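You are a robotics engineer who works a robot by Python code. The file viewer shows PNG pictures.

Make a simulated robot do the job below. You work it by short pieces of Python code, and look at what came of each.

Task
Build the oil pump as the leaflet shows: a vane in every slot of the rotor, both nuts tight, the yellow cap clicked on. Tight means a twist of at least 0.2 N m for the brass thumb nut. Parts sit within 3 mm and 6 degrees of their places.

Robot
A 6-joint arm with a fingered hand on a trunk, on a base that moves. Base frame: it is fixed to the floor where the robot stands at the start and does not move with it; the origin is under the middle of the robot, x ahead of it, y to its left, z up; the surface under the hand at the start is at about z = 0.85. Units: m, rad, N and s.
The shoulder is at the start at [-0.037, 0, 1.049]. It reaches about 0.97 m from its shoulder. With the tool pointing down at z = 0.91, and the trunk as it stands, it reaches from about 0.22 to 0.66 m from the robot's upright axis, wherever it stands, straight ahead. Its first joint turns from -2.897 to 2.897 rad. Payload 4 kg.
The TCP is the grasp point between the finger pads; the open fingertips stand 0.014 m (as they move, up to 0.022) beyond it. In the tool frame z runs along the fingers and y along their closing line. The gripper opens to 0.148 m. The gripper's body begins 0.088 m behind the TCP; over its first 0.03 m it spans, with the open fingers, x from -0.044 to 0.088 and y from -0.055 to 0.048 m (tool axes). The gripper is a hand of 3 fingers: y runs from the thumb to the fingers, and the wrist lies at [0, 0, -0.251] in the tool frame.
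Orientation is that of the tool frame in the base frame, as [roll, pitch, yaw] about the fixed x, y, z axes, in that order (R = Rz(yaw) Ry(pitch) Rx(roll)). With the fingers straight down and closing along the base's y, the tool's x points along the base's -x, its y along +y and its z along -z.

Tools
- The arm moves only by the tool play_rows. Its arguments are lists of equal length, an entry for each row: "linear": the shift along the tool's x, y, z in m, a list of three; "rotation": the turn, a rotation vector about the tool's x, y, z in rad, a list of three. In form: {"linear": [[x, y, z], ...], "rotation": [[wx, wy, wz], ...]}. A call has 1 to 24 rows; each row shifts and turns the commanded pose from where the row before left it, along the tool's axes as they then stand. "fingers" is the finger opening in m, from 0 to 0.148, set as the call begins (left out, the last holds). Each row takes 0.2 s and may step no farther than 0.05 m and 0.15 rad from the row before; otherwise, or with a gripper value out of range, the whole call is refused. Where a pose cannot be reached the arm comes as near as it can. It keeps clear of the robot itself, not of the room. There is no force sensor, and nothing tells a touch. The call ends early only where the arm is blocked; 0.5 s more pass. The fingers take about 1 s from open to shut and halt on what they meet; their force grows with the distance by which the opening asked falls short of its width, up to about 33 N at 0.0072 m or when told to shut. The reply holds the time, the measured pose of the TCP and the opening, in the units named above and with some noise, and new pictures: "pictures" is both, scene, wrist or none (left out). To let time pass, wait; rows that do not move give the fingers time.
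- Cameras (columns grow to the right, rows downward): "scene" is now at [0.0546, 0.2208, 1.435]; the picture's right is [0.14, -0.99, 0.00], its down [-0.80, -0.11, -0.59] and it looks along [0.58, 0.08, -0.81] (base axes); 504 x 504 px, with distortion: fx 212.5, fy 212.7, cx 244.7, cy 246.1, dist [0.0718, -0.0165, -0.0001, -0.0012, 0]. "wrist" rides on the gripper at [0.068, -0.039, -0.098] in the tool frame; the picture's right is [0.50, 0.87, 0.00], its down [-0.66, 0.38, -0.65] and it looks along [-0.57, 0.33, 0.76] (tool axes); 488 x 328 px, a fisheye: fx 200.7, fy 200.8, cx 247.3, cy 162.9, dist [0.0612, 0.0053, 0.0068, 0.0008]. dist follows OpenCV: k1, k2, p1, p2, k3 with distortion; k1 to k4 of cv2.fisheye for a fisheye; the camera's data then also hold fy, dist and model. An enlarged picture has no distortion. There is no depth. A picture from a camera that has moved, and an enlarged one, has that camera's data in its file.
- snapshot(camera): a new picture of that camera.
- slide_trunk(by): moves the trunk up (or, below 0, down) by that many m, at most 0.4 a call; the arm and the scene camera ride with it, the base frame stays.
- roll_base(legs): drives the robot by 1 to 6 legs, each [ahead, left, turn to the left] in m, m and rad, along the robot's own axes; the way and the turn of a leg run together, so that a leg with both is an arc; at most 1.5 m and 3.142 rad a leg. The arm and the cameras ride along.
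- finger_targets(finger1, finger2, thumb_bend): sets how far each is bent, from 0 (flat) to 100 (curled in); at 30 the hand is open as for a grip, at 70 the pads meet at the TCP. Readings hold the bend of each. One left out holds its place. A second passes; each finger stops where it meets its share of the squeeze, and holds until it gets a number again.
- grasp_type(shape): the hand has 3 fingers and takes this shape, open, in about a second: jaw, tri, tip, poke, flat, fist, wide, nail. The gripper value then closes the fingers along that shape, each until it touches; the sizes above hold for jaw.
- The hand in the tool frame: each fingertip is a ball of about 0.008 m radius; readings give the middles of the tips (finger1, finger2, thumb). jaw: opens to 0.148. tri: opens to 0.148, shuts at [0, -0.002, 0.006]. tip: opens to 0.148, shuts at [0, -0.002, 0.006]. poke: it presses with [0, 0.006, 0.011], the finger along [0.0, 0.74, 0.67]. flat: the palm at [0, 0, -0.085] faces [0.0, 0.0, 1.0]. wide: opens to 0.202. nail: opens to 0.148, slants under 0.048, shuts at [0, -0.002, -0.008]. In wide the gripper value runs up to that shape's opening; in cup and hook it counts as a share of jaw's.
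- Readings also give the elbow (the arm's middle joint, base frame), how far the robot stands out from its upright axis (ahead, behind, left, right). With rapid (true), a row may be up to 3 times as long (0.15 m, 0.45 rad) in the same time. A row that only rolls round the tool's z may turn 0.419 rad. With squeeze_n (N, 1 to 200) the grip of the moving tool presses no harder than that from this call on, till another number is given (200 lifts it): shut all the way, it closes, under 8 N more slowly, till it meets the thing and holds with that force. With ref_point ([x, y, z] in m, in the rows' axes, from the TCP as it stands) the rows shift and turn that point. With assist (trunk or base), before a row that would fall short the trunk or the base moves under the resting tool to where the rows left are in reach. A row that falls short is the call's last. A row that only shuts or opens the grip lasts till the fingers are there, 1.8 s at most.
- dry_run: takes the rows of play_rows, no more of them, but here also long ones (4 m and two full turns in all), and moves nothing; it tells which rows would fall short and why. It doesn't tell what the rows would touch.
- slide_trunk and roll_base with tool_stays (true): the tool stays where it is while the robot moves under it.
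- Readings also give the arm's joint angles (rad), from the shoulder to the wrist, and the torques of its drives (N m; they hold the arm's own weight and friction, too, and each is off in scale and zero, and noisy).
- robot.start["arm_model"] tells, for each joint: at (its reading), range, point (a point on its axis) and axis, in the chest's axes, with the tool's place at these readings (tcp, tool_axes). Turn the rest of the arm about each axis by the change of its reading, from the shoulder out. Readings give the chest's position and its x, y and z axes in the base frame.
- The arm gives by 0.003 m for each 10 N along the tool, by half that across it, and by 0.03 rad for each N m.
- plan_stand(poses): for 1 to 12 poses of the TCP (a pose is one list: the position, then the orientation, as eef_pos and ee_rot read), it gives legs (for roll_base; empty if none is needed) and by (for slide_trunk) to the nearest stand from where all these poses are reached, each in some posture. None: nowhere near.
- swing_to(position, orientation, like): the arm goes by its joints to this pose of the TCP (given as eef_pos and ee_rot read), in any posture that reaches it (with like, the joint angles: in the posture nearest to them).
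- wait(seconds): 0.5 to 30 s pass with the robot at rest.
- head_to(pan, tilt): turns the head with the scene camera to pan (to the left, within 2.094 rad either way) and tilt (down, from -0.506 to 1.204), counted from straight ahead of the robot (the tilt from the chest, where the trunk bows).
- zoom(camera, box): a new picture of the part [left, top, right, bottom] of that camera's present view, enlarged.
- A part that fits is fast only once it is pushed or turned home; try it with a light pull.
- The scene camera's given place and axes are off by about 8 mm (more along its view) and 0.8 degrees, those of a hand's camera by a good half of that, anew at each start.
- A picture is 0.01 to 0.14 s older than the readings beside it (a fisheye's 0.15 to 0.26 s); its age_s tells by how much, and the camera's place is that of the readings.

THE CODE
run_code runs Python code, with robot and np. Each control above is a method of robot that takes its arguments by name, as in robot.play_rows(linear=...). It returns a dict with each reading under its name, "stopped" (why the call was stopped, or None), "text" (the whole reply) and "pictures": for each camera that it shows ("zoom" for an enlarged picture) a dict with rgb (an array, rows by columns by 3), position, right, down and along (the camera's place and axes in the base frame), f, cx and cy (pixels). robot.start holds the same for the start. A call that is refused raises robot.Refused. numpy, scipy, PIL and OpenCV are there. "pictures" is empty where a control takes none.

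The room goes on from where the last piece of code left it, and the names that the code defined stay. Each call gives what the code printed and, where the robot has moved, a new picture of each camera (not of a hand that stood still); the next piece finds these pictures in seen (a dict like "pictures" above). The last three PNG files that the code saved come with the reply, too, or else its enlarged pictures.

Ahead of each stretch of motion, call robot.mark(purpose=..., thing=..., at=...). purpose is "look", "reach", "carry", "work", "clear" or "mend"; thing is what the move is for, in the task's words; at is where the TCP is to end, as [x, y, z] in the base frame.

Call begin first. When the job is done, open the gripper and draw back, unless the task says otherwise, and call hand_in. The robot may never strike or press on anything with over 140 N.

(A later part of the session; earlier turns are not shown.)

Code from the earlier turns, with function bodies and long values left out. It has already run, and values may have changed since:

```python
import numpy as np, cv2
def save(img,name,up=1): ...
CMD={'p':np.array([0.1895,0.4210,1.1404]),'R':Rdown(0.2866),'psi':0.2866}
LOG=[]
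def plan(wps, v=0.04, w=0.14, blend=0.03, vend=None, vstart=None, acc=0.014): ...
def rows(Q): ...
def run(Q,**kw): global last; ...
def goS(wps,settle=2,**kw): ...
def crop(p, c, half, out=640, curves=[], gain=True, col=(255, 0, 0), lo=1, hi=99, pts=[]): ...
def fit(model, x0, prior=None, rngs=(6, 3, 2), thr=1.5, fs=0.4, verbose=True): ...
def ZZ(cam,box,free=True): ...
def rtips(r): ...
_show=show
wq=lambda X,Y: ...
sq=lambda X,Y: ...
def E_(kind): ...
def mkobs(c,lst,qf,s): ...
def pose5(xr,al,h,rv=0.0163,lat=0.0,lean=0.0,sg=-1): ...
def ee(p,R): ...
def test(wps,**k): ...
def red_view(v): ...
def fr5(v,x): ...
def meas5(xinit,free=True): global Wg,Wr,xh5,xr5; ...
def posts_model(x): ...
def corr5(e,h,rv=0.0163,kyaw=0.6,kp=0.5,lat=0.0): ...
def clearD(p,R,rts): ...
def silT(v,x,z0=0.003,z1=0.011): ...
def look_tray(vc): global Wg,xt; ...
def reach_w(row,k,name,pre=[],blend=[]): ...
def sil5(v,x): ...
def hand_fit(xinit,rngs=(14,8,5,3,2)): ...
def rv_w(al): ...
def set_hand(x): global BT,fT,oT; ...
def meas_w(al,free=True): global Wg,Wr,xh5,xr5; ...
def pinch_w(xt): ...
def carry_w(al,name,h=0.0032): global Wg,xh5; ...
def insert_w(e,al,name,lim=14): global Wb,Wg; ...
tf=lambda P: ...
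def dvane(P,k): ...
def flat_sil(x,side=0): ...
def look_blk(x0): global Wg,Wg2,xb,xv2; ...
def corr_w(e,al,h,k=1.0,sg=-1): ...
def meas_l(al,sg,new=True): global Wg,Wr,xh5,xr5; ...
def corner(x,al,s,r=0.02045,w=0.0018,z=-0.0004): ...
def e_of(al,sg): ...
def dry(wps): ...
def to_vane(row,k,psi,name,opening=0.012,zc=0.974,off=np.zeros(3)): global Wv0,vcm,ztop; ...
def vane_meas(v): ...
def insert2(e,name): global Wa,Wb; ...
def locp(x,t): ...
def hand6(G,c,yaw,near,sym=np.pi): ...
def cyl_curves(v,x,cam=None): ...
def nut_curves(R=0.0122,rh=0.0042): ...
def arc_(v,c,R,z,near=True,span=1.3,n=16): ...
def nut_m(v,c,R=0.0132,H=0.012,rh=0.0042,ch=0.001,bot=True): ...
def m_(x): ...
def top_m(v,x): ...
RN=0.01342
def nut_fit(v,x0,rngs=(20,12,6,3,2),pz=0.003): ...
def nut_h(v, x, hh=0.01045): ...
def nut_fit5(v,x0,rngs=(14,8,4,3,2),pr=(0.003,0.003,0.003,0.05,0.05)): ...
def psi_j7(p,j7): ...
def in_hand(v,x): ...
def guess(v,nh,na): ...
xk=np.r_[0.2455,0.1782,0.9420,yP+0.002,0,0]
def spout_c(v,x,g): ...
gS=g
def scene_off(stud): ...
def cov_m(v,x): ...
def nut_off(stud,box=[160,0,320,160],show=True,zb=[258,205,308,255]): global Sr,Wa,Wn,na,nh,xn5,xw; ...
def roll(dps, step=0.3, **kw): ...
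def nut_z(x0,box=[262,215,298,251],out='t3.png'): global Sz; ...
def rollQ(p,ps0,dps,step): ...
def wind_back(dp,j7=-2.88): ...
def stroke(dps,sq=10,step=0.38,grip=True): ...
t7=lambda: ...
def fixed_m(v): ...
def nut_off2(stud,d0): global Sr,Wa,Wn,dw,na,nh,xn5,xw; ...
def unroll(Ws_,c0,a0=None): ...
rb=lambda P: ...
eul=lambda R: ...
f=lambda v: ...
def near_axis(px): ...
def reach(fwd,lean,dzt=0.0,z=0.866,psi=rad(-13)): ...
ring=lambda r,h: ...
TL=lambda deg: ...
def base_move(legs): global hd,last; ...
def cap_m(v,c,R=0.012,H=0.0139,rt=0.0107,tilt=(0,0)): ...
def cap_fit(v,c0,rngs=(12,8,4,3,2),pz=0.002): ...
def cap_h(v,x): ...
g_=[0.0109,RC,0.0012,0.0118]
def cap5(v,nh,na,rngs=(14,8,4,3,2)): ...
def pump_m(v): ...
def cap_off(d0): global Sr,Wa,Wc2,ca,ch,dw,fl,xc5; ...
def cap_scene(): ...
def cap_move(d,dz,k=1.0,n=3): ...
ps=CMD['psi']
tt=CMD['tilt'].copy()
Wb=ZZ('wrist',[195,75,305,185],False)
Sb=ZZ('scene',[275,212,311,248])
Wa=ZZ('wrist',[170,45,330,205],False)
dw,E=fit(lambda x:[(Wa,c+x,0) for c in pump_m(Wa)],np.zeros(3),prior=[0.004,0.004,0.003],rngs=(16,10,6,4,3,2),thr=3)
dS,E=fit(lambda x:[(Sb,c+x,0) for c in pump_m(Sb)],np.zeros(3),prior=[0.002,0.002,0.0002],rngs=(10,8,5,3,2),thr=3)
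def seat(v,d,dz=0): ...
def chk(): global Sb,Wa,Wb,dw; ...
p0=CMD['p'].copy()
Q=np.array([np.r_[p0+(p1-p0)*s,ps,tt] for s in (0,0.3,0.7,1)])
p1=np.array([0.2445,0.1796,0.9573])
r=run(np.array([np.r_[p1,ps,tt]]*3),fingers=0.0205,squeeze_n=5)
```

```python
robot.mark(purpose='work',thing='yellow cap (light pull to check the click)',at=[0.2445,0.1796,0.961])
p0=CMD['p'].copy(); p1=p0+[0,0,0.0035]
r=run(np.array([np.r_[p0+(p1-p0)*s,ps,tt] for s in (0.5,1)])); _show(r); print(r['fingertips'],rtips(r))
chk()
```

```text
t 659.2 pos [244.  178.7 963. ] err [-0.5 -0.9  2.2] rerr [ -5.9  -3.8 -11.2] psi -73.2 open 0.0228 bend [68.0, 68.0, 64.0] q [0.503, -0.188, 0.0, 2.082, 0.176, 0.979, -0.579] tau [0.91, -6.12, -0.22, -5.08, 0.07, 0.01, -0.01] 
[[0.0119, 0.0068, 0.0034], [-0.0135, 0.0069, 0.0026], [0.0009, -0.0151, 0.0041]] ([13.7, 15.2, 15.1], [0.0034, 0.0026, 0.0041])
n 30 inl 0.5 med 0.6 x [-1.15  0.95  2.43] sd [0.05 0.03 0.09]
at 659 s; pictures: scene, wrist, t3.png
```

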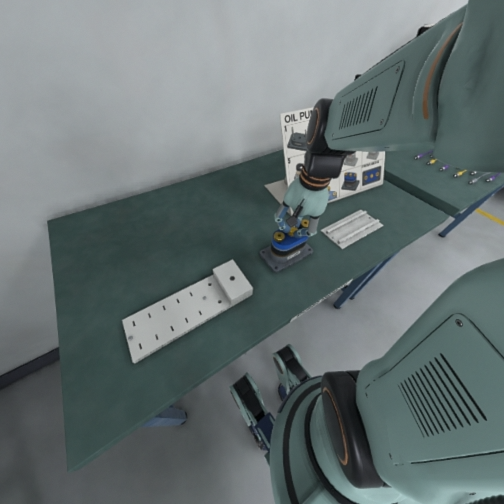

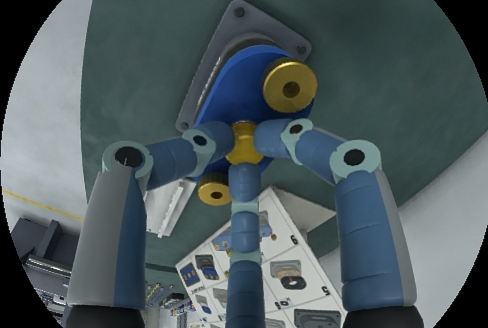

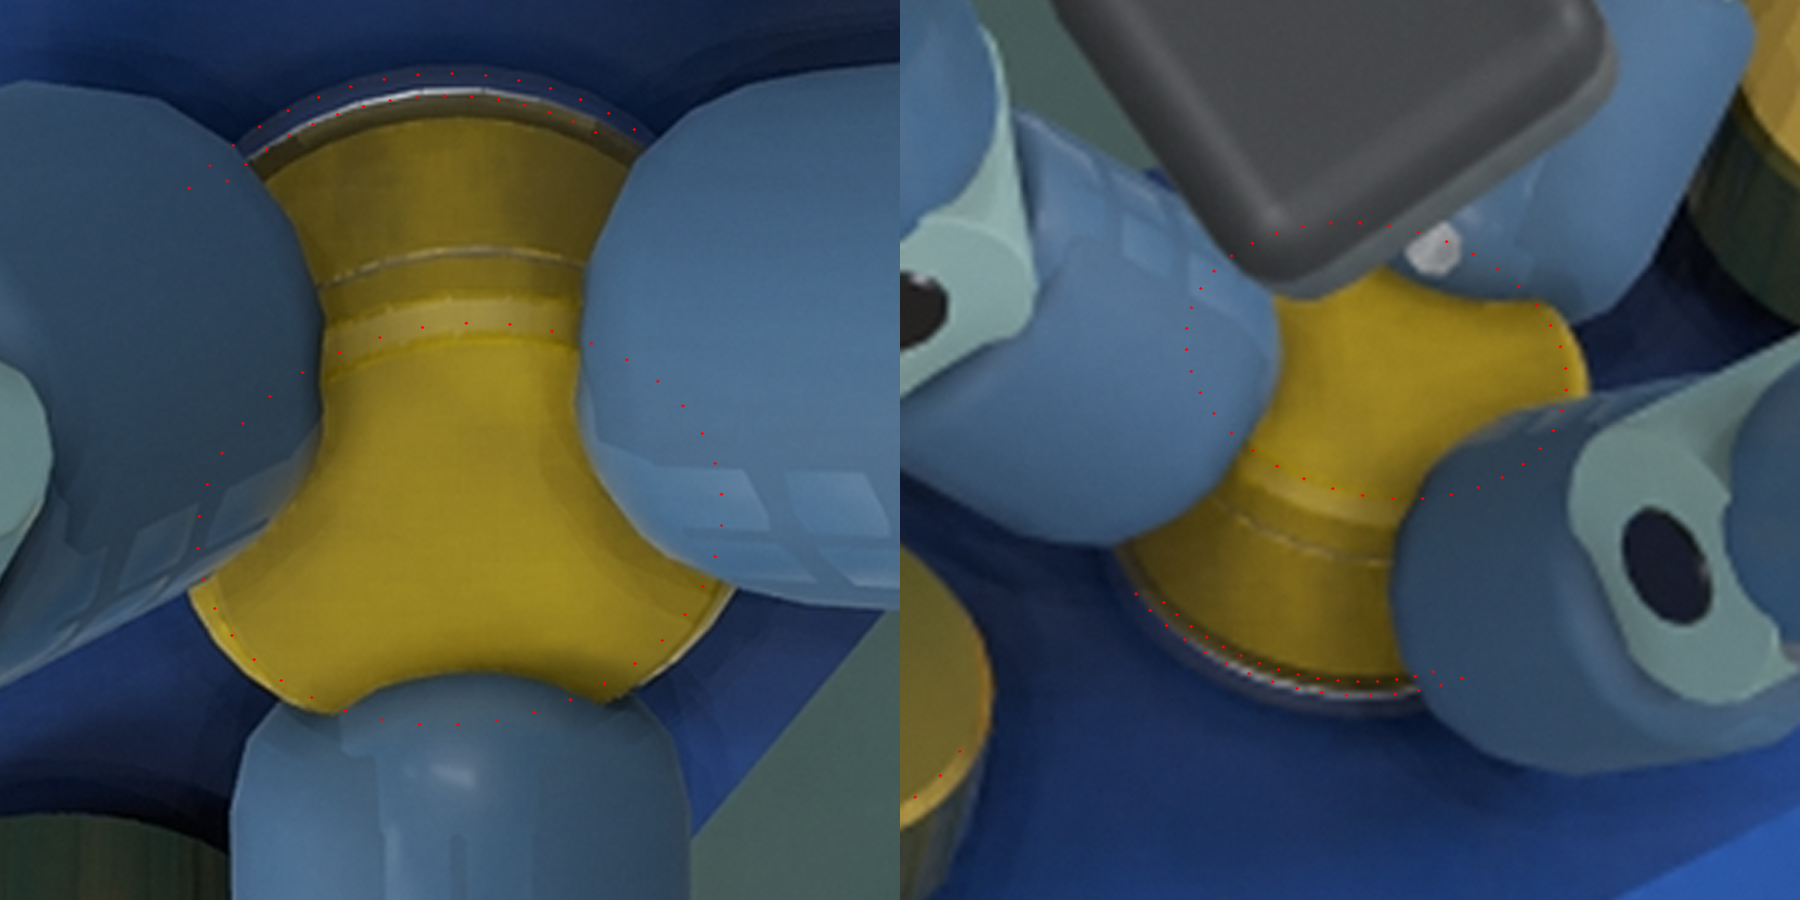

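```python
print('RN',RN,'gS',gS,'g_',g_)
prev=None
for i,(c,r) in enumerate(LOG[-110:]):
    if 'fingertips' not in r: continue
    T=np.array(r['fingertips'])*1e3
    A=np.c_[2*T[:,:2],np.ones(3)]; s=np.linalg.solve(A,(T[:,:2]**2).sum(1)); R=np.sqrt(s[2]+s[0]**2+s[1]**2)
    print(i,r['clock'],'z',round(c['p'][2]*1e3,1),round(r['eef_pos'][2]*1e3,1),'open',r['opening'],'R',R.round(1),'R-o/2',round(R-r['opening']*500,1),'tz',T[:,2].round(1),'t4',r['joint torques'][3])
```

```text
18.4 R-o/2 6.8 tz [5.2 6.6 5.8] t4 -7.71
8 484.5 z 958.1 956.5 open 0.0227 R 18.5 R-o/2 7.1 tz [7.  5.7 5.8] t4 -8.1
9 489.3 z 957.8 958.7 open 0.0328 R 24.4 R-o/2 8.0 tz [6.  6.3 6.3] t4 -7.25
10 490.5 z 957.8 957.7 open 0.0253 R 18.1 R-o/2 5.4 tz [4.5 5.1 5.4] t4 -8.16
11 491.5 z 957.8 957.8 open 0.0251 R 18.1 R-o/2 5.5 tz [4.5 5.1 5.4] t4 -7.94
12 492.4 z 957.8 957.7 open 0.0251 R 18.1 R-o/2 5.5 tz [4.5 5.1 5.4] t4 -8.33
13 493.4 z 957.8 957.6 open 0.0251 R 18.1 R-o/2 5.5 tz [4.5 5.1 5.4] t4 -8.91
14 494.5 z 957.8 957.5 open 0.0256 R 17.7 R-o/2 4.9 tz [4.5 5.1 4.2] t4 -8.94
15 495.6 z 957.8 958.6 open 0.0243 R 14.7 R-o/2 2.5 tz [4.3 3.  3.5] t4 -7.08
16 496.7 z 957.8 958.7 open 0.0228 R 14.8 R-o/2 3.4 tz [4.3 3.6 3.5] t4 -6.73
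17 497.8 z 957.8 958.7 open 0.0225 R 15.4 R-o/2 4.2 tz [3.5 3.6 3.8] t4 -7.48
18 499.1 z 957.8 958.4 open 0.0225 R 15.3 R-o/2 4.0 tz [4.1 3.6 4.2] t4 -7.19
19 499.9 z 957.8 958.4 open 0.0224 R 15.3 R-o/2 4.1 tz [4.1 3.6 4.2] t4 -7.81
20 500.6 z 957.8 958.2 open 0.0225 R 15.3 R-o/2 4.0 tz [4.1 3.6 4.2] t4 -8.88
21 501.3 z 957.8 958.3 open 0.0229 R 15.0 R-o/2 3.5 tz [4.1 3.8 4.2] t4 -9.63
22 502.0 z 957.8 958.8 open 0.0224 R 15.1 R-o/2 3.9 tz [3.7 3.8 4.2] t4 -8.78
23 503.2 z 957.8 959.0 open 0.0225 R 15.3 R-o/2 4.1 tz [4.2 3.4 4.2] t4 -7.06
24 504.1 z 957.8 960.2 open 0.0199 R 15.5 R-o/2 5.6 tz [-1.1 -1.7  4.1] t4 -8.7
25 505.0 z 957.8 962.1 open 0.019 R 16.2 R-o/2 6.7 tz [0.4 0.4 4.8] t4 -5.7
26 505.9 z 957.8 959.7 open 0.0186 R 19.0 R-o/2 9.7 tz [6.2 7.1 7.6] t4 -6.8
27 506.7 z 957.8 958.6 open 0.0191 R 19.2 R-o/2 9.6 tz [5.5 7.2 7.6] t4 -6.75
28 510.9 z 956.2 957.7 open 0.0334 R 24.4 R-o/2 7.7 tz [6.3 6.  6.3] t4 -6.53
29 512.7 z 956.2 956.0 open 0.0223 R 16.4 R-o/2 5.3 tz [4.1 5.  5.2] t4 -7.04
30 513.6 z 956.2 956.1 open 0.0221 R 16.4 R-o/2 5.4 tz [4.9 4.7 5.2] t4 -5.91
31 514.5 z 956.2 956.0 open 0.0221 R 16.6 R-o/2 5.6 tz [5.2 5.1 5.2] t4 -6.6
32 515.4 z 956.2 956.1 open 0.0213 R 17.5 R-o/2 6.8 tz [5.2 5.3 5.2] t4 -6.28
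33 516.2 z 956.2 956.3 open 0.0216 R 16.8 R-o/2 6.0 tz [4.5 4.5 5.2] t4 -7.14
34 519.5 z 956.2 956.8 open 0.0351 R 26.4 R-o/2 8.9 tz [5.9 6.1 6.7] t4 -6.11
35 520.2 z 978.0 978.0 open 0.0351 R 26.3 R-o/2 8.7 tz [5.9 6.1 6.7] t4 -6.97
36 523.7 z 885.0 881.4 open 0.0388 R 27.7 R-o/2 8.3 tz [6.3 5.6 5.7] t4 -6.56
37 525.2 z 869.1 866.5 open 0.0388 R 27.7 R-o/2 8.3 tz [6.3 5.6 5.7] t4 -6.68
38 526.4 z 869.1 866.4 open 0.0242 R 18.3 R-o/2 6.2 tz [5.6 6.3 4.8] t4 -7.04
39 531.3 z 967.0 968.4 open 0.024 R 18.3 R-o/2 6.3 tz [5.6 6.3 4.8] t4 -7.08
40 533.2 z 960.3 961.7 open 0.0241 R 18.6 R-o/2 6.5 tz [5.6 4.9 4.8] t4 -6.96
41 538.0 z 960.3 961.4 open 0.0232 R 18.6 R-o/2 7.0 tz [5.6 4.9 4.8] t4 -6.87
42 542.6 z 959.9 961.4 open 0.0327 R 23.9 R-o/2 7.5 tz [6.3 6.1 6. ] t4 -6.69
43 543.7 z 959.9 960.6 open 0.0255 R 18.9 R-o/2 6.1 tz [5.3 5.6 5.4] t4 -7.84
44 547.5 z 959.9 960.5 open 0.0246 R 18.9 R-o/2 6.6 tz [5.3 5.6 5.4] t4 -7.99
45 552.2 z 958.7 960.1 open 0.0332 R 24.0 R-o/2 7.4 tz [6.1 6.2 6.2] t4 -6.87
46 553.3 z 958.7 958.4 open 0.0263 R 19.6 R-o/2 6.5 tz [5.8 5.  4.8] t4 -7.47
47 557.7 z 958.7 959.7 open 0.0263 R 18.9 R-o/2 5.7 tz [5.8 5.  5. ] t4 -8.77
48 562.7 z 957.5 959.5 open 0.0316 R 24.3 R-o/2 8.5 tz [6.1 5.6 6.1] t4 -6.84
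49 564.2 z 957.5 956.7 open 0.0237 R 19.5 R-o/2 7.6 tz [5.4 4.9 5.8] t4 -7.14
50 568.5 z 957.5 956.7 open 0.0215 R 17.6 R-o/2 6.8 tz [5.4 4.4 5.5] t4 -7.6
51 573.9 z 956.4 956.8 open 0.0325 R 24.2 R-o/2 8.0 tz [6.  5.8 6.7] t4 -6.62
52 575.7 z 956.4 956.6 open 0.0215 R 16.4 R-o/2 5.7 tz [4.7 5.3 4.8] t4 -7.6
53 578.0 z 956.4 955.7 open 0.0207 R 15.8 R-o/2 5.5 tz [5.2 4.5 4.1] t4 -7.16
54 578.9 z 956.4 955.4 open 0.0203 R 15.6 R-o/2 5.4 tz [5.2 4.5 4.5] t4 -6.31
55 579.9 z 956.4 955.8 open 0.0206 R 15.9 R-o/2 5.6 tz [5.2 4.5 4.2] t4 -6.69
56 581.0 z 956.4 957.3 open 0.0204 R 15.1 R-o/2 4.9 tz [3.4 4.5 6.1] t4 -6.22
57 581.9 z 956.4 958.1 open 0.0199 R 15.4 R-o/2 5.5 tz [4.2 5.4 6.1] t4 -5.77
58 582.8 z 956.4 958.2 open 0.0205 R 16.5 R-o/2 6.3 tz [5.7 4.7 6.1] t4 -6.81
59 583.7 z 956.4 957.0 open 0.0213 R 16.0 R-o/2 5.3 tz [4.9 5.2 4.1] t4 -7.33
60 584.6 z 956.4 958.0 open 0.0206 R 16.8 R-o/2 6.5 tz [5.4 6.2 5.1] t4 -6.23
61 585.5 z 956.4 958.0 open 0.0214 R 17.3 R-o/2 6.6 tz [5.  6.4 4.8] t4 -5.77
62 586.4 z 956.4 957.5 open 0.0205 R 17.0 R-o/2 6.8 tz [4.7 4.7 4.5] t4 -7.52
63 590.0 z 956.3 958.1 open 0.0342 R 24.6 R-o/2 7.5 tz [5.8 6.5 5.5] t4 -6.46
64 591.8 z 956.3 956.4 open 0.0241 R 16.9 R-o/2 4.9 tz [5.5 4.5 3.8] t4 -7.91
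65 592.9 z 956.3 957.8 open 0.0232 R 17.1 R-o/2 5.5 tz [5.3 3.8 3.8] t4 -7.03
66 593.8 z 956.3 958.1 open 0.0226 R 16.9 R-o/2 5.6 tz [4.3 5.4 4.9] t4 -9.07
67 594.7 z 956.3 956.3 open 0.0191 R 12.0 R-o/2 2.4 tz [-8.7 -3.3  3.4] t4 -10.44
68 597.0 z 955.9 959.4 open 0.0362 R 27.2 R-o/2 9.1 tz [7.5 5.5 6. ] t4 -5.99
69 599.0 z 955.9 956.9 open 0.024 R 17.0 R-o/2 5.0 tz [3.9 5.3 4.5] t4 -7.68
70 600.1 z 955.9 956.2 open 0.0231 R 17.4 R-o/2 5.8 tz [4.7 3.6 4.5] t4 -6.03
71 601.0 z 955.9 956.2 open 0.0228 R 16.6 R-o/2 5.2 tz [4.3 5.  4.5] t4 -7.43
72 601.9 z 955.9 956.5 open 0.0202 R 18.5 R-o/2 8.4 tz [ 4.5 -2.7  3.4] t4 -14.34
73 603.3 z 955.9 957.8 open 0.0352 R 26.4 R-o/2 8.8 tz [6.4 7.3 5.9] t4 -6.51
74 605.9 z 953.3 956.2 open 0.021 R 15.3 R-o/2 4.8 tz [4.1 4.1 5.6] t4 -5.67
75 607.0 z 953.3 956.4 open 0.0204 R 15.6 R-o/2 5.4 tz [3.2 3.2 5.6] t4 -5.66
76 608.2 z 953.3 955.1 open 0.0206 R 16.7 R-o/2 6.4 tz [4.5 4.9 5.6] t4 -4.85
77 609.3 z 953.3 955.2 open 0.0195 R 15.5 R-o/2 5.8 tz [3.8 4.7 5.6] t4 -4.7
78 610.9 z 953.3 956.1 open 0.0194 R 15.8 R-o/2 6.1 tz [5.5 4.9 5.7] t4 -5.98
79 611.9 z 953.3 956.8 open 0.0191 R 16.4 R-o/2 6.8 tz [4.6 4.7 4.8] t4 -5.82
80 613.4 z 956.3 957.1 open 0.0353 R 25.4 R-o/2 7.7 tz [6.2 6.2 5.6] t4 -6.95
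81 614.8 z 956.0 956.7 open 0.0232 R 18.3 R-o/2 6.7 tz [4.4 4.9 4.9] t4 -6.94
82 616.2 z 956.0 956.7 open 0.0214 R 16.2 R-o/2 5.5 tz [5.  3.9 5. ] t4 -7.35
83 617.1 z 956.0 956.8 open 0.0211 R 16.5 R-o/2 6.0 tz [4.6 4.4 5. ] t4 -7.22
84 618.0 z 956.0 956.9 open 0.0209 R 16.0 R-o/2 5.5 tz [4.5 4.7 5. ] t4 -7.01
85 618.9 z 956.0 956.2 open 0.0218 R 16.4 R-o/2 5.5 tz [4.9 5.3 5. ] t4 -7.18
86 619.9 z 956.0 954.9 open 0.0214 R 16.4 R-o/2 5.7 tz [5.3 5.2 5. ] t4 -7.16
87 620.8 z 956.0 954.7 open 0.0215 R 16.5 R-o/2 5.8 tz [4.6 4.9 5. ] t4 -7.02
88 621.7 z 956.0 957.2 open 0.0213 R 16.6 R-o/2 6.0 tz [4.7 4.9 5. ] t4 -6.91
89 622.6 z 956.0 957.3 open 0.0221 R 17.4 R-o/2 6.4 tz [5.1 5.7 5.3] t4 -6.71
90 623.5 z 956.0 957.0 open 0.022 R 16.8 R-o/2 5.8 tz [4.9 4.5 5.3] t4 -7.08
91 624.4 z 956.0 956.9 open 0.022 R 17.0 R-o/2 6.0 tz [4.7 3.9 5.3] t4 -6.9
92 625.2 z 956.0 957.1 open 0.0221 R 17.4 R-o/2 6.3 tz [5.6 3.2 5. ] t4 -7.69
93 626.0 z 956.0 957.1 open 0.0221 R 17.4 R-o/2 6.3 tz [5.3 3.2 5. ] t4 -6.72
94 627.6 z 956.8 957.7 open 0.0357 R 25.2 R-o/2 7.3 tz [6.4 5.9 6.5] t4 -6.63
95 628.8 z 980.0 981.6 open 0.0357 R 25.2 R-o/2 7.3 tz [6.4 5.9 6.5] t4 -7.34
96 633.2 z 925.0 923.1 open 0.0376 R 26.4 R-o/2 7.6 tz [5.7 5.8 6.6] t4 -7.46
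97 637.4 z 868.5 868.2 open 0.0376 R 26.4 R-o/2 7.6 tz [5.7 5.8 6.6] t4 -7.26
98 638.9 z 866.5 868.3 open 0.0369 R 26.4 R-o/2 7.9 tz [5.7 5.8 6.6] t4 -6.66
99 640.0 z 866.5 865.1 open 0.0242 R 17.4 R-o/2 5.3 tz [5.1 5.  4.1] t4 -7.05
100 642.1 z 921.5 920.8 open 0.0242 R 17.2 R-o/2 5.1 tz [4.5 5.  4.1] t4 -7.63
101 647.6 z 972.2 971.5 open 0.0221 R 17.2 R-o/2 6.2 tz [4.5 5.  4.1] t4 -7.32
102 649.2 z 972.8 970.7 open 0.0221 R 17.2 R-o/2 6.2 tz [4.5 5.  4.1] t4 -7.47
103 651.1 z 965.3 965.0 open 0.0219 R 15.8 R-o/2 4.8 tz [3.9 5.  4.3] t4 -6.42
104 652.6 z 960.8 962.5 open 0.0198 R 13.3 R-o/2 3.4 tz [3.3 3.4 4.4] t4 -4.67
105 654.6 z 954.8 958.0 open 0.0199 R 15.2 R-o/2 5.2 tz [4.6 4.6 4.2] t4 -3.73
106 655.9 z 960.3 963.2 open 0.0178 R 14.6 R-o/2 5.7 tz [5.3 5.3 4.6] t4 -4.86
107 657.2 z 958.8 960.4 open 0.0293 R 22.4 R-o/2 7.8 tz [5.5 5.4 5.7] t4 -6.63
108 658.4 z 957.3 958.2 open 0.024 R 16.4 R-o/2 4.4 tz [3.9 4.  4.6] t4 -4.96
109 659.2 z 960.8 963.0 open 0.0228 R 14.7 R-o/2 3.3 tz [3.4 2.6 4.1] t4 -5.08
at 659 s; pictures: none, as the robot has not moved
```

```python
robot.mark(purpose='work',thing='yellow cap (press home with the tips together)',at=[0.2459,0.1802,0.966])
c=np.array([0.2459,0.1802])
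p0=CMD['p'].copy()
Q=[np.r_[p0[:2]+(c-p0[:2])*s,z,ps,tt*(1-s)] for s,z in ((0.15,0.9645),(0.45,0.969),(0.8,0.9725),(1,0.9735))]
Q+=[np.r_[c,z,ps,0,0] for z in (0.9715,0.968,0.9645,0.962)]
r=run(np.array(Q),fingers=0.005,squeeze_n=10); _show(r); print(r['fingertips'],rtips(r))
chk()
```

```text
t 661.2 pos [241.7 177.8 970.7] err [-4.2 -2.4  8.7] rerr [-9.1 -1.  -8. ] psi -73.2 open 0.0097 bend [71.0, 71.0, 68.0] q [0.463, -0.14, 0.0, 1.995, 0.096, 1.101, -0.496] tau [-1.73, -0.92, -0.22, -1.52, 1.16, -1.3, 0.08] 
[[0.0051, 0.003, 0.0023], [-0.0064, 0.0024, 0.0032], [0.0001, -0.0082, 0.0028]] ([5.9, 6.8, 8.2], [0.0023, 0.0032, 0.0028])
n 54 inl 0.98 med 0.17 x [-1.91  0.29  0.18] sd [0.03 0.02 0.06]
at 661 s; pictures: scene, wrist, t3.png
```

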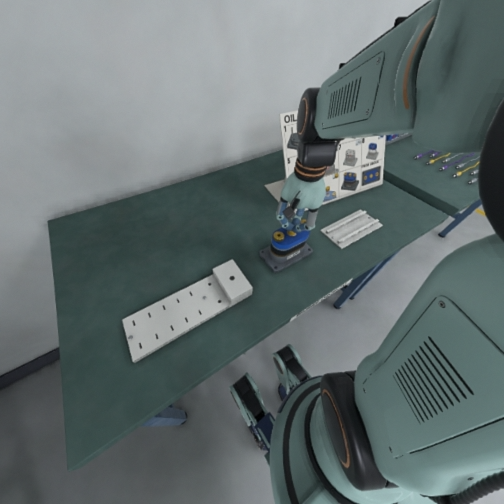

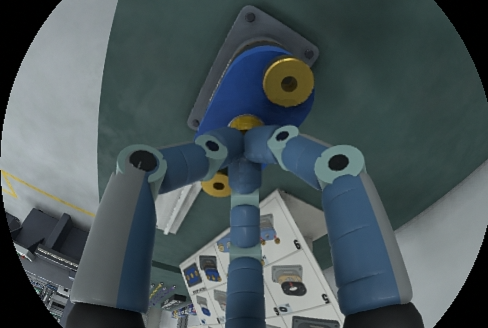

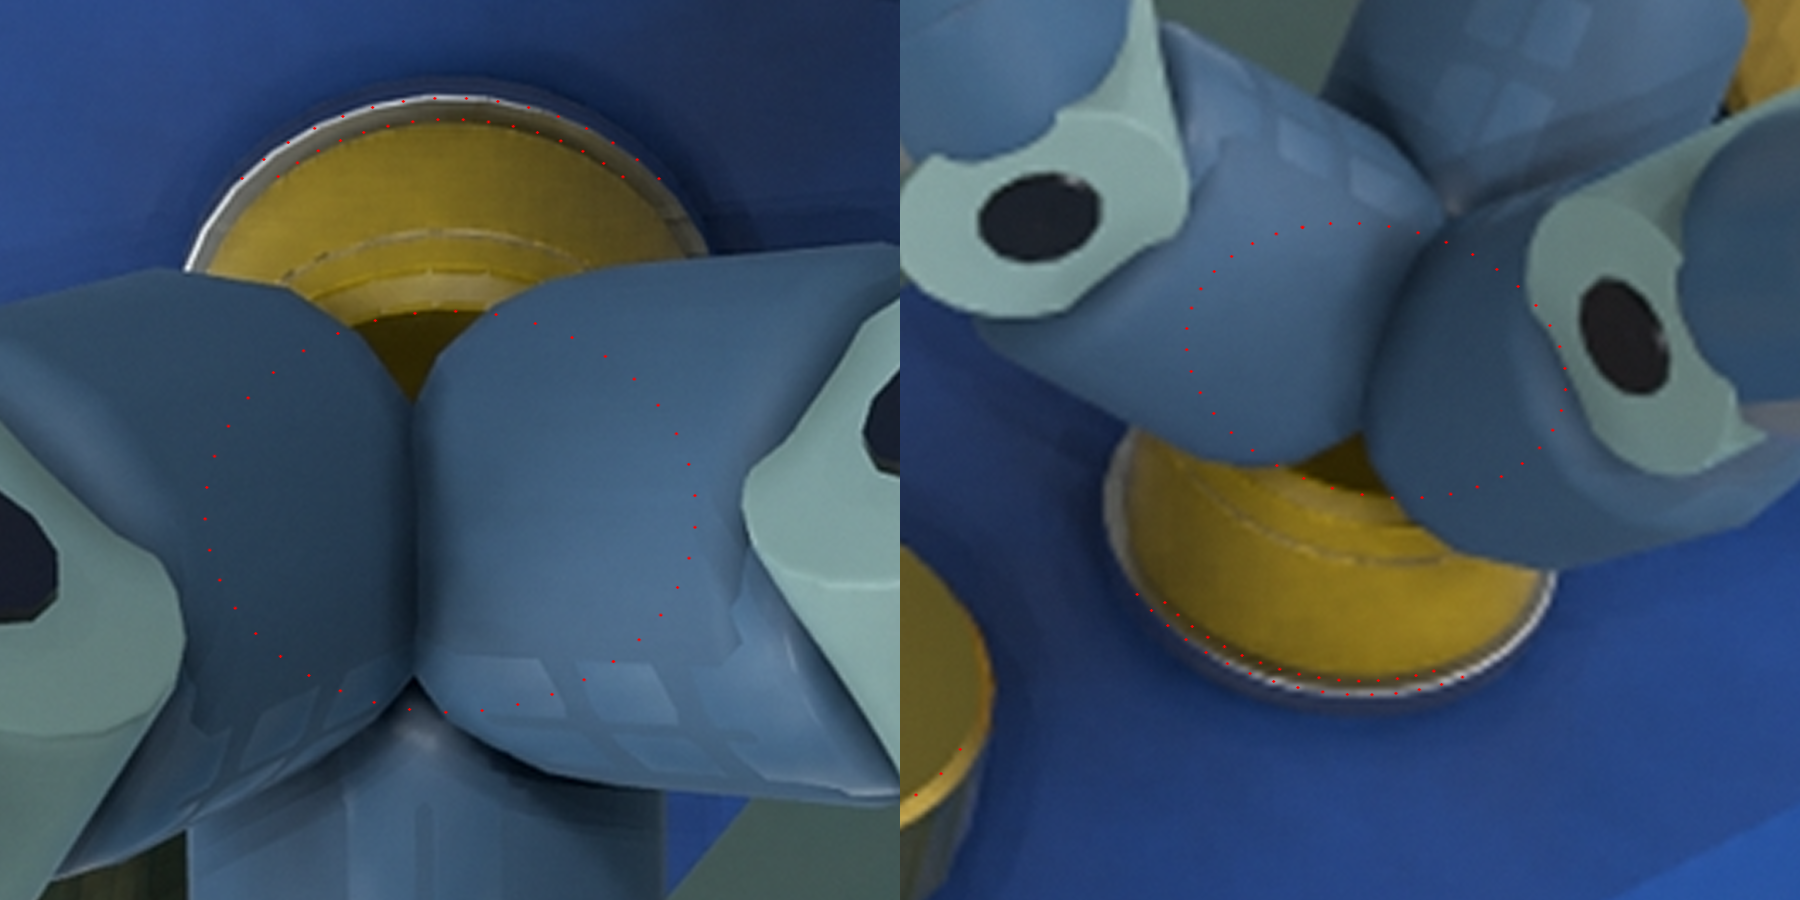

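```python
print('RN',RN)
robot.mark(purpose='reach',thing='yellow cap (take its side for the light pull)',at=[0.2462,0.1802,0.956])
c=np.array([0.2462,0.1802])
Q=[np.r_[c,z,ps,0,0] for z in (0.9675,0.9705,0.9700,0.9665,0.962,0.9585,0.9562,0.9555)]
r=run(np.array(Q),fingers=0.0275,squeeze_n=33); _show(r); print(r['fingertips'],rtips(r))
chk()
```

```text
RN 0.01342
t 663.0 pos [245.8 178.8 956.7] err [-0.4 -1.4  1.2] rerr [ -3.7  -1.7 -10. ] psi -73.2 open 0.027 bend [62.0, 62.0, 63.0] q [0.459, -0.124, 0.0, 2.014, 0.103, 1.065, -0.497] tau [0.8, -7.54, -0.38, -5.28, 0.07, -0.04, 0.0] 
[[0.0196, 0.0107, 0.0057], [-0.0195, 0.0106, 0.0063], [0.0007, -0.0221, 0.0062]] ([22.3, 22.2, 22.1], [0.0057, 0.0063, 0.0062])
n 37 inl 0.76 med 0.27 x [-0.69  0.83  0.78] sd [0.04 0.03 0.06]
at 663 s; pictures: scene, wrist, t3.png
```

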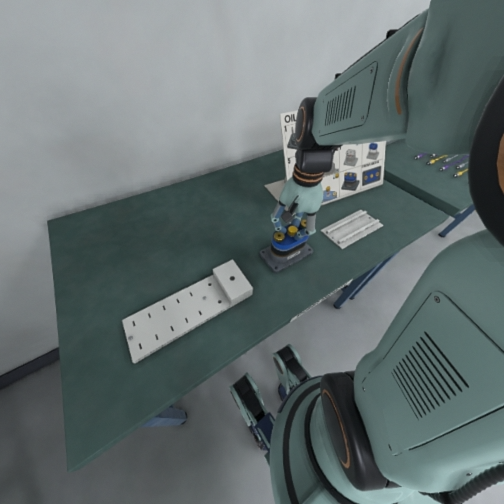

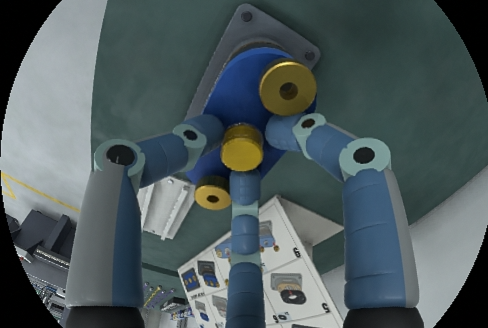

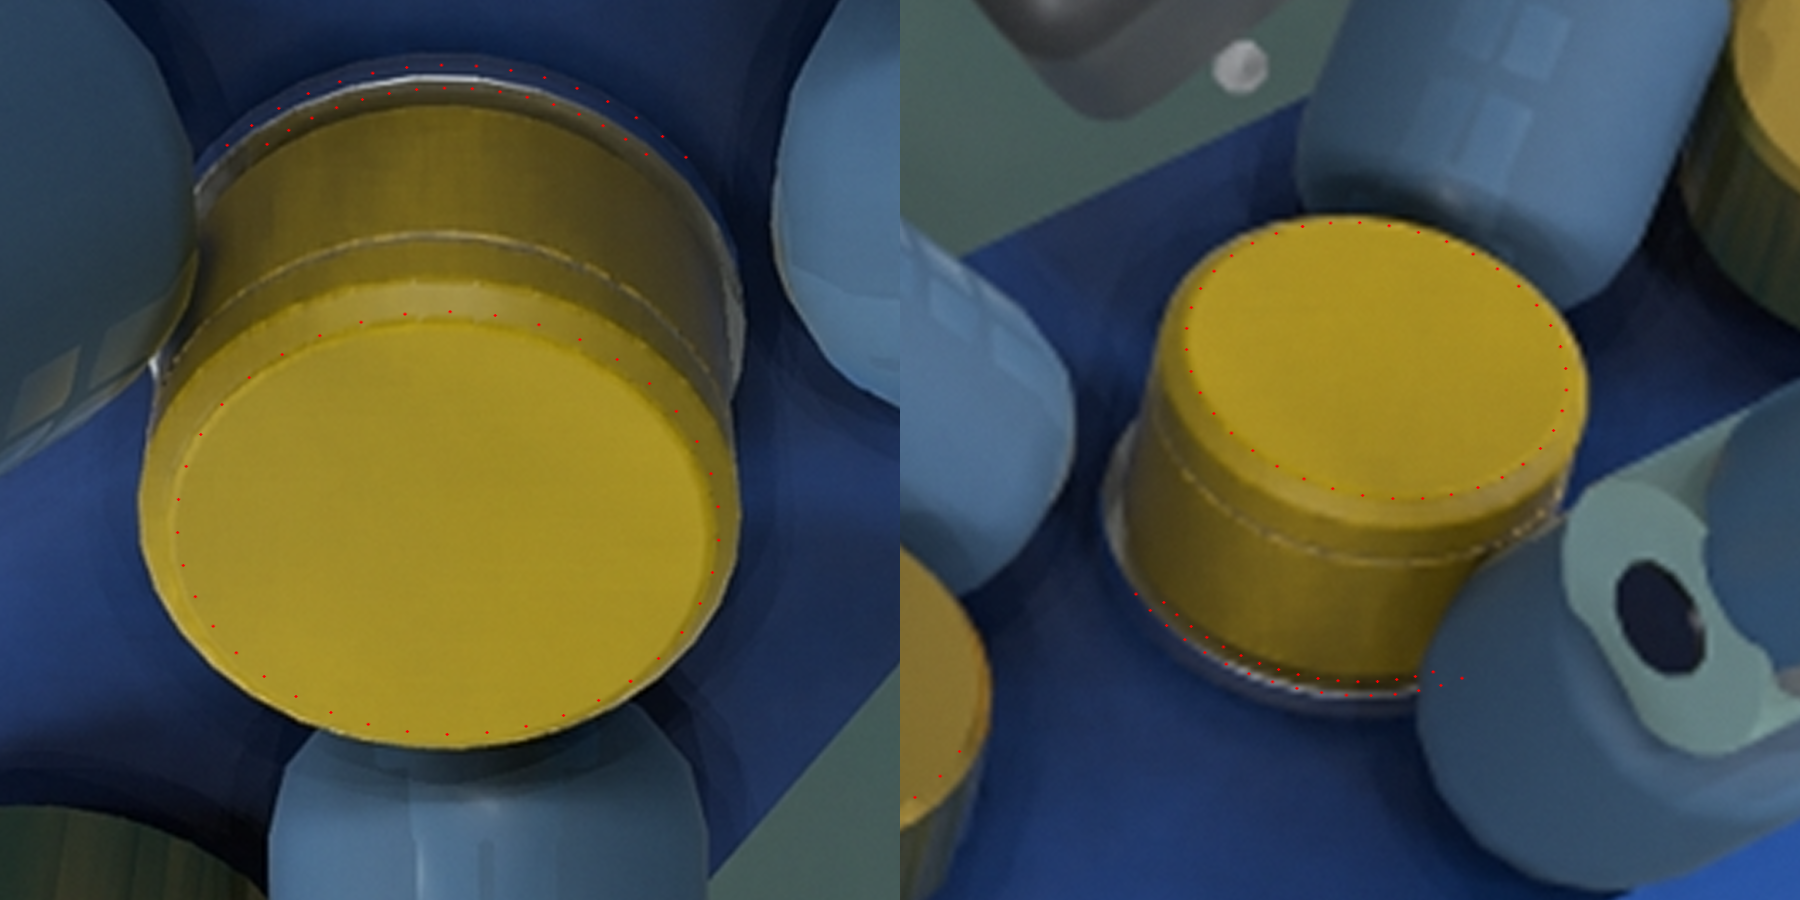

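```python
robot.mark(purpose='work',thing='yellow cap (light pull to check the click)',at=[0.2462,0.1795,0.959])
c=np.array([0.2462,0.1794])
r=run(np.array([np.r_[c,0.9560,ps,0,0]]*3),fingers=0.0215,squeeze_n=5); _show(r); print(r['fingertips'],rtips(r))
r=run(np.array([np.r_[c,z,ps,0,0] for z in (0.9577,0.9592)])); _show(r); print(r['fingertips'],rtips(r))
chk()
```

```text
t 663.9 pos [245.4 178.3 957.3] err [-0.8 -1.1  1.3] rerr [ -5.6  -2.3 -10. ] psi -73.2 open 0.0236 bend [66.0, 67.0, 64.0] q [0.461, -0.126, 0.0, 2.018, 0.101, 1.061, -0.499] tau [0.62, -7.54, -0.17, -5.22, 0.03, 0.05, 0.05] 
[[0.014, 0.0073, 0.0039], [-0.013, 0.0077, 0.0034], [-0.0004, -0.0166, 0.005]] ([15.8, 15.1, 16.6], [0.0039, 0.0034, 0.005])
t 664.8 pos [245.  178.  960.5] err [-1.2 -1.4  1.3] rerr [ -5.6  -2.3 -10. ] psi -73.2 open 0.0214 bend [67.0, 67.0, 64.0] q [0.461, -0.129, 0.0, 2.011, 0.101, 1.073, -0.499] tau [0.69, -5.61, -0.2, -3.47, 0.01, 0.0, 0.04] 
[[0.0125, 0.0086, 0.0041], [-0.013, 0.0077, 0.0034], [-0.0007, -0.0156, 0.005]] ([15.2, 15.1, 15.6], [0.0041, 0.0034, 0.005])
n 36 inl 0.75 med 0.32 x [-0.51  0.94  0.98] sd [0.04 0.03 0.06]
at 665 s; pictures: scene, wrist, t3.png
```

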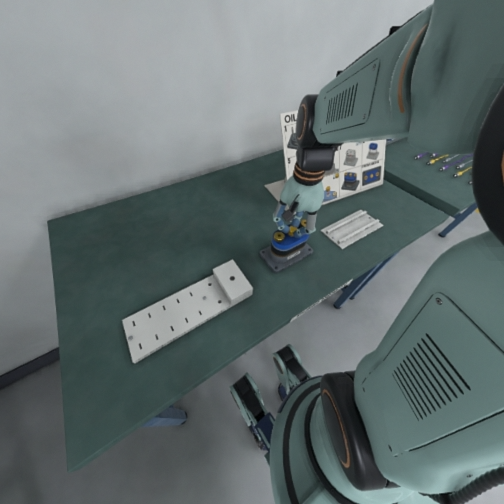

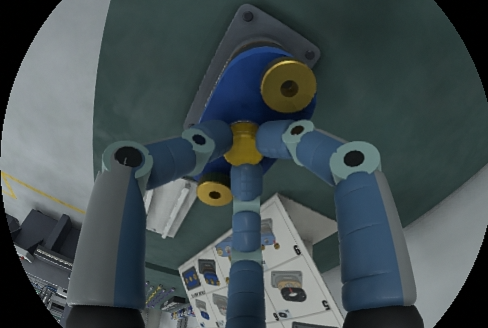

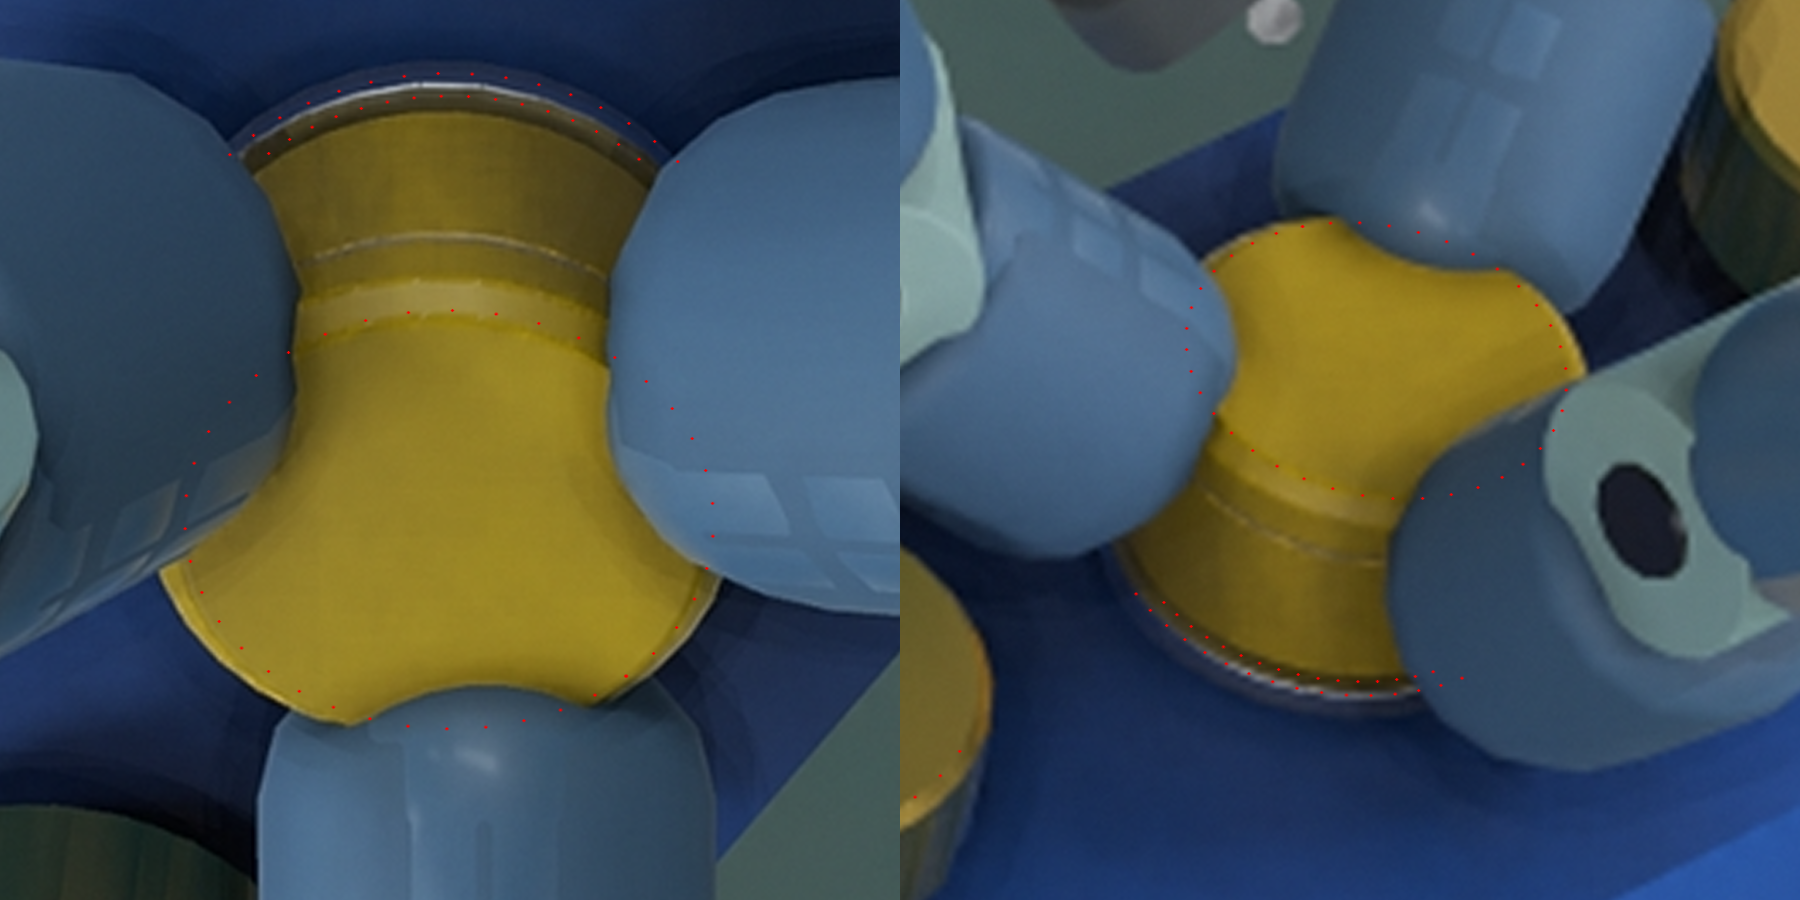

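```python
pe=np.array([0.255,0.195,1.075])
Q1=plan([(np.array([0.2462,0.1794,0.995]),ps)],v=0.02,vstart=0.003,vend=0.016,acc=0.008)
print(Q1[:,2].round(4))
Qall=np.vstack([Q1,[np.r_[0.250,0.186,1.035,ps,0,0],np.r_[pe,ps,0,0]]])
lin,rot=rows(Qall); print(robot.dry_run(linear=lin,rotation=rot)['text'])
```

```text
[0.9653 0.9781 0.995 ]
every row is in reach
fingertips at the last pose, as now bent (base frame): [[0.258, 0.209, 1.07], [0.266, 0.184, 1.07], [0.239, 0.189, 1.069]]
at 665 s; pictures: scene, wrist
```

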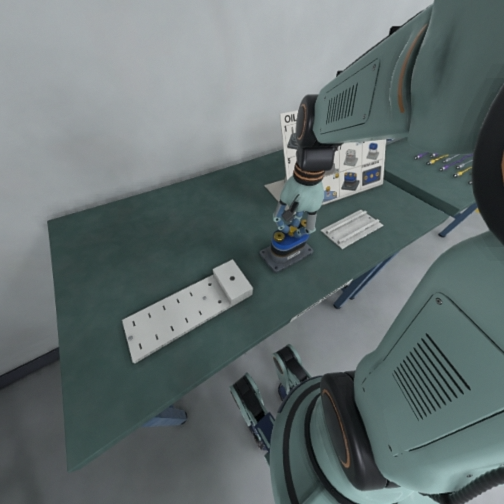

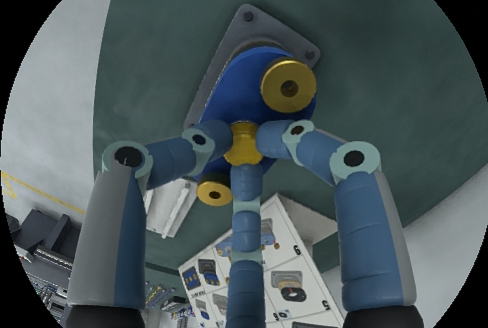

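```python
robot.mark(purpose='clear',thing='yellow cap (let go and draw back)',at=[0.255,0.195,1.075])
c=CMD['p'][:2].copy()
r=run(np.array([np.r_[c,z,ps,0,0] for z in (0.9595,0.962,0.969,0.981,0.997)]),fingers=0.031,squeeze_n=33); _show(r)
if not r['stopped']:
    r=goS([(pe,ps)],settle=1,v=0.025,vstart=0.016,fingers=0.148); _show(r)
Sb=ZZ('scene',[275,212,311,248]); Sp=ZZ('scene',[255,205,325,275])
b=crop(Sb,np.r_[xk[:2],0.95]+dS,Sb['rgb'].shape[0]*0.27,900,curves=seat(Sb,dS),gain=False)[0]
save(np.hstack([cv2.resize(Sp['rgb'],(900,900),interpolation=cv2.INTER_CUBIC),b]),'t3.png')
```

```text
t 666.7 pos [246.4 178.7 997.6] err [ 0.2 -0.7  0.6] rerr [ -5.6  -2.3 -10. ] psi -73.2 open 0.0313 bend [62.0, 62.0, 61.0] q [0.473, -0.162, 0.0, 1.937, 0.098, 1.178, -0.499] tau [0.89, -8.44, -0.39, -7.36, 0.06, 0.12, 0.02] 
t 667.9 pos [ 255.4  194.3 1074.8] err [ 0.4 -0.7 -0.2] rerr [ -5.6  -2.3 -10. ] psi -73.2 open 0.1471 bend [30.0, 30.0, 31.0] q [0.442, -0.18, 0.0, 1.724, 0.086, 1.405, -0.445] tau [1.01, -8.38, -0.25, -7.23, 0.18, 0.02, -0.01]
at 668 s; pictures: scene, wrist, t3.png
```

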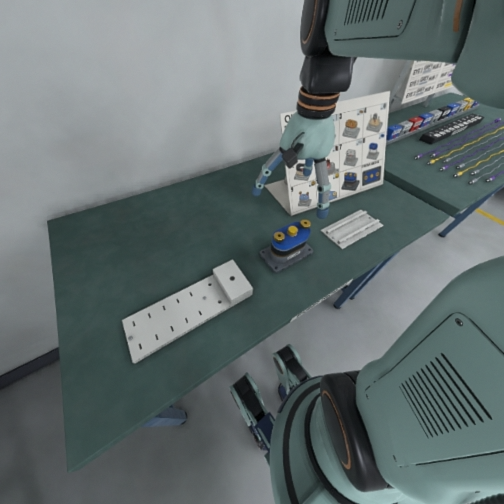

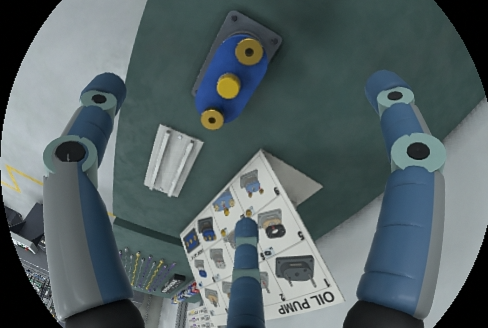

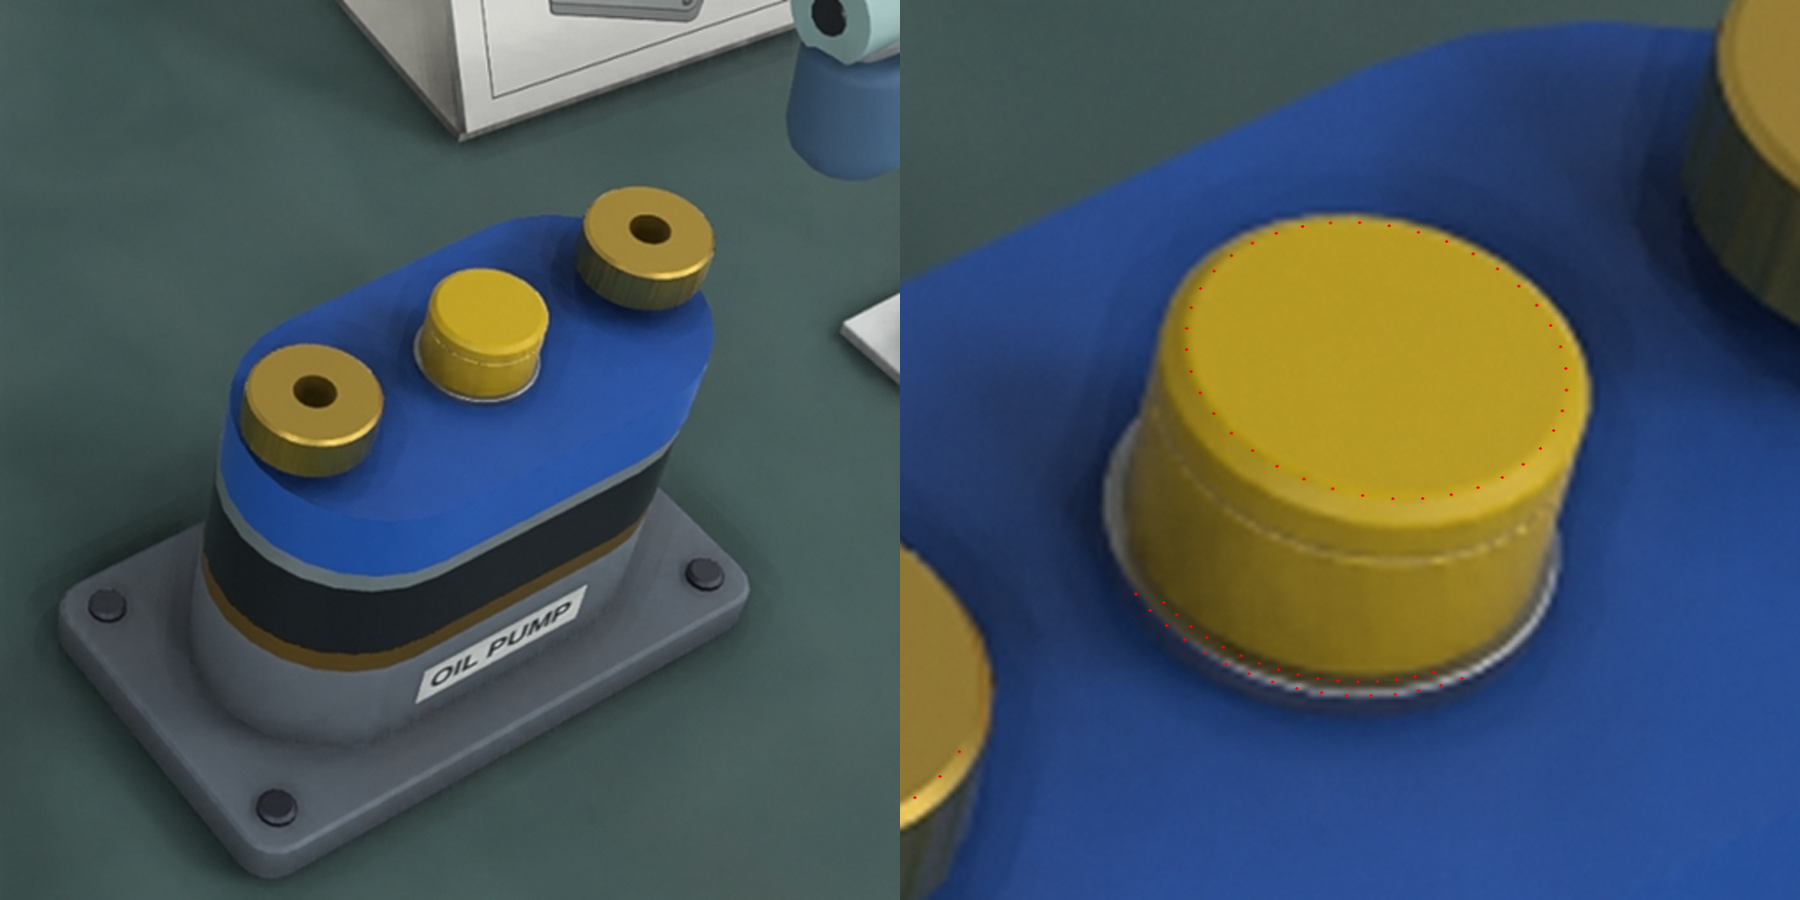

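```python
A=ZZ('scene',[332,135,392,200]); B=ZZ('scene',[110,190,400,380])
save(cv2.resize(A['rgb'],None,fx=2,fy=2,interpolation=cv2.INTER_CUBIC),'t1.png'); save(cv2.resize(B['rgb'],None,fx=2.5,fy=2.5,interpolation=cv2.INTER_CUBIC),'t2.png')
```

```text
at 668 s; pictures: t1.png, t2.png
```

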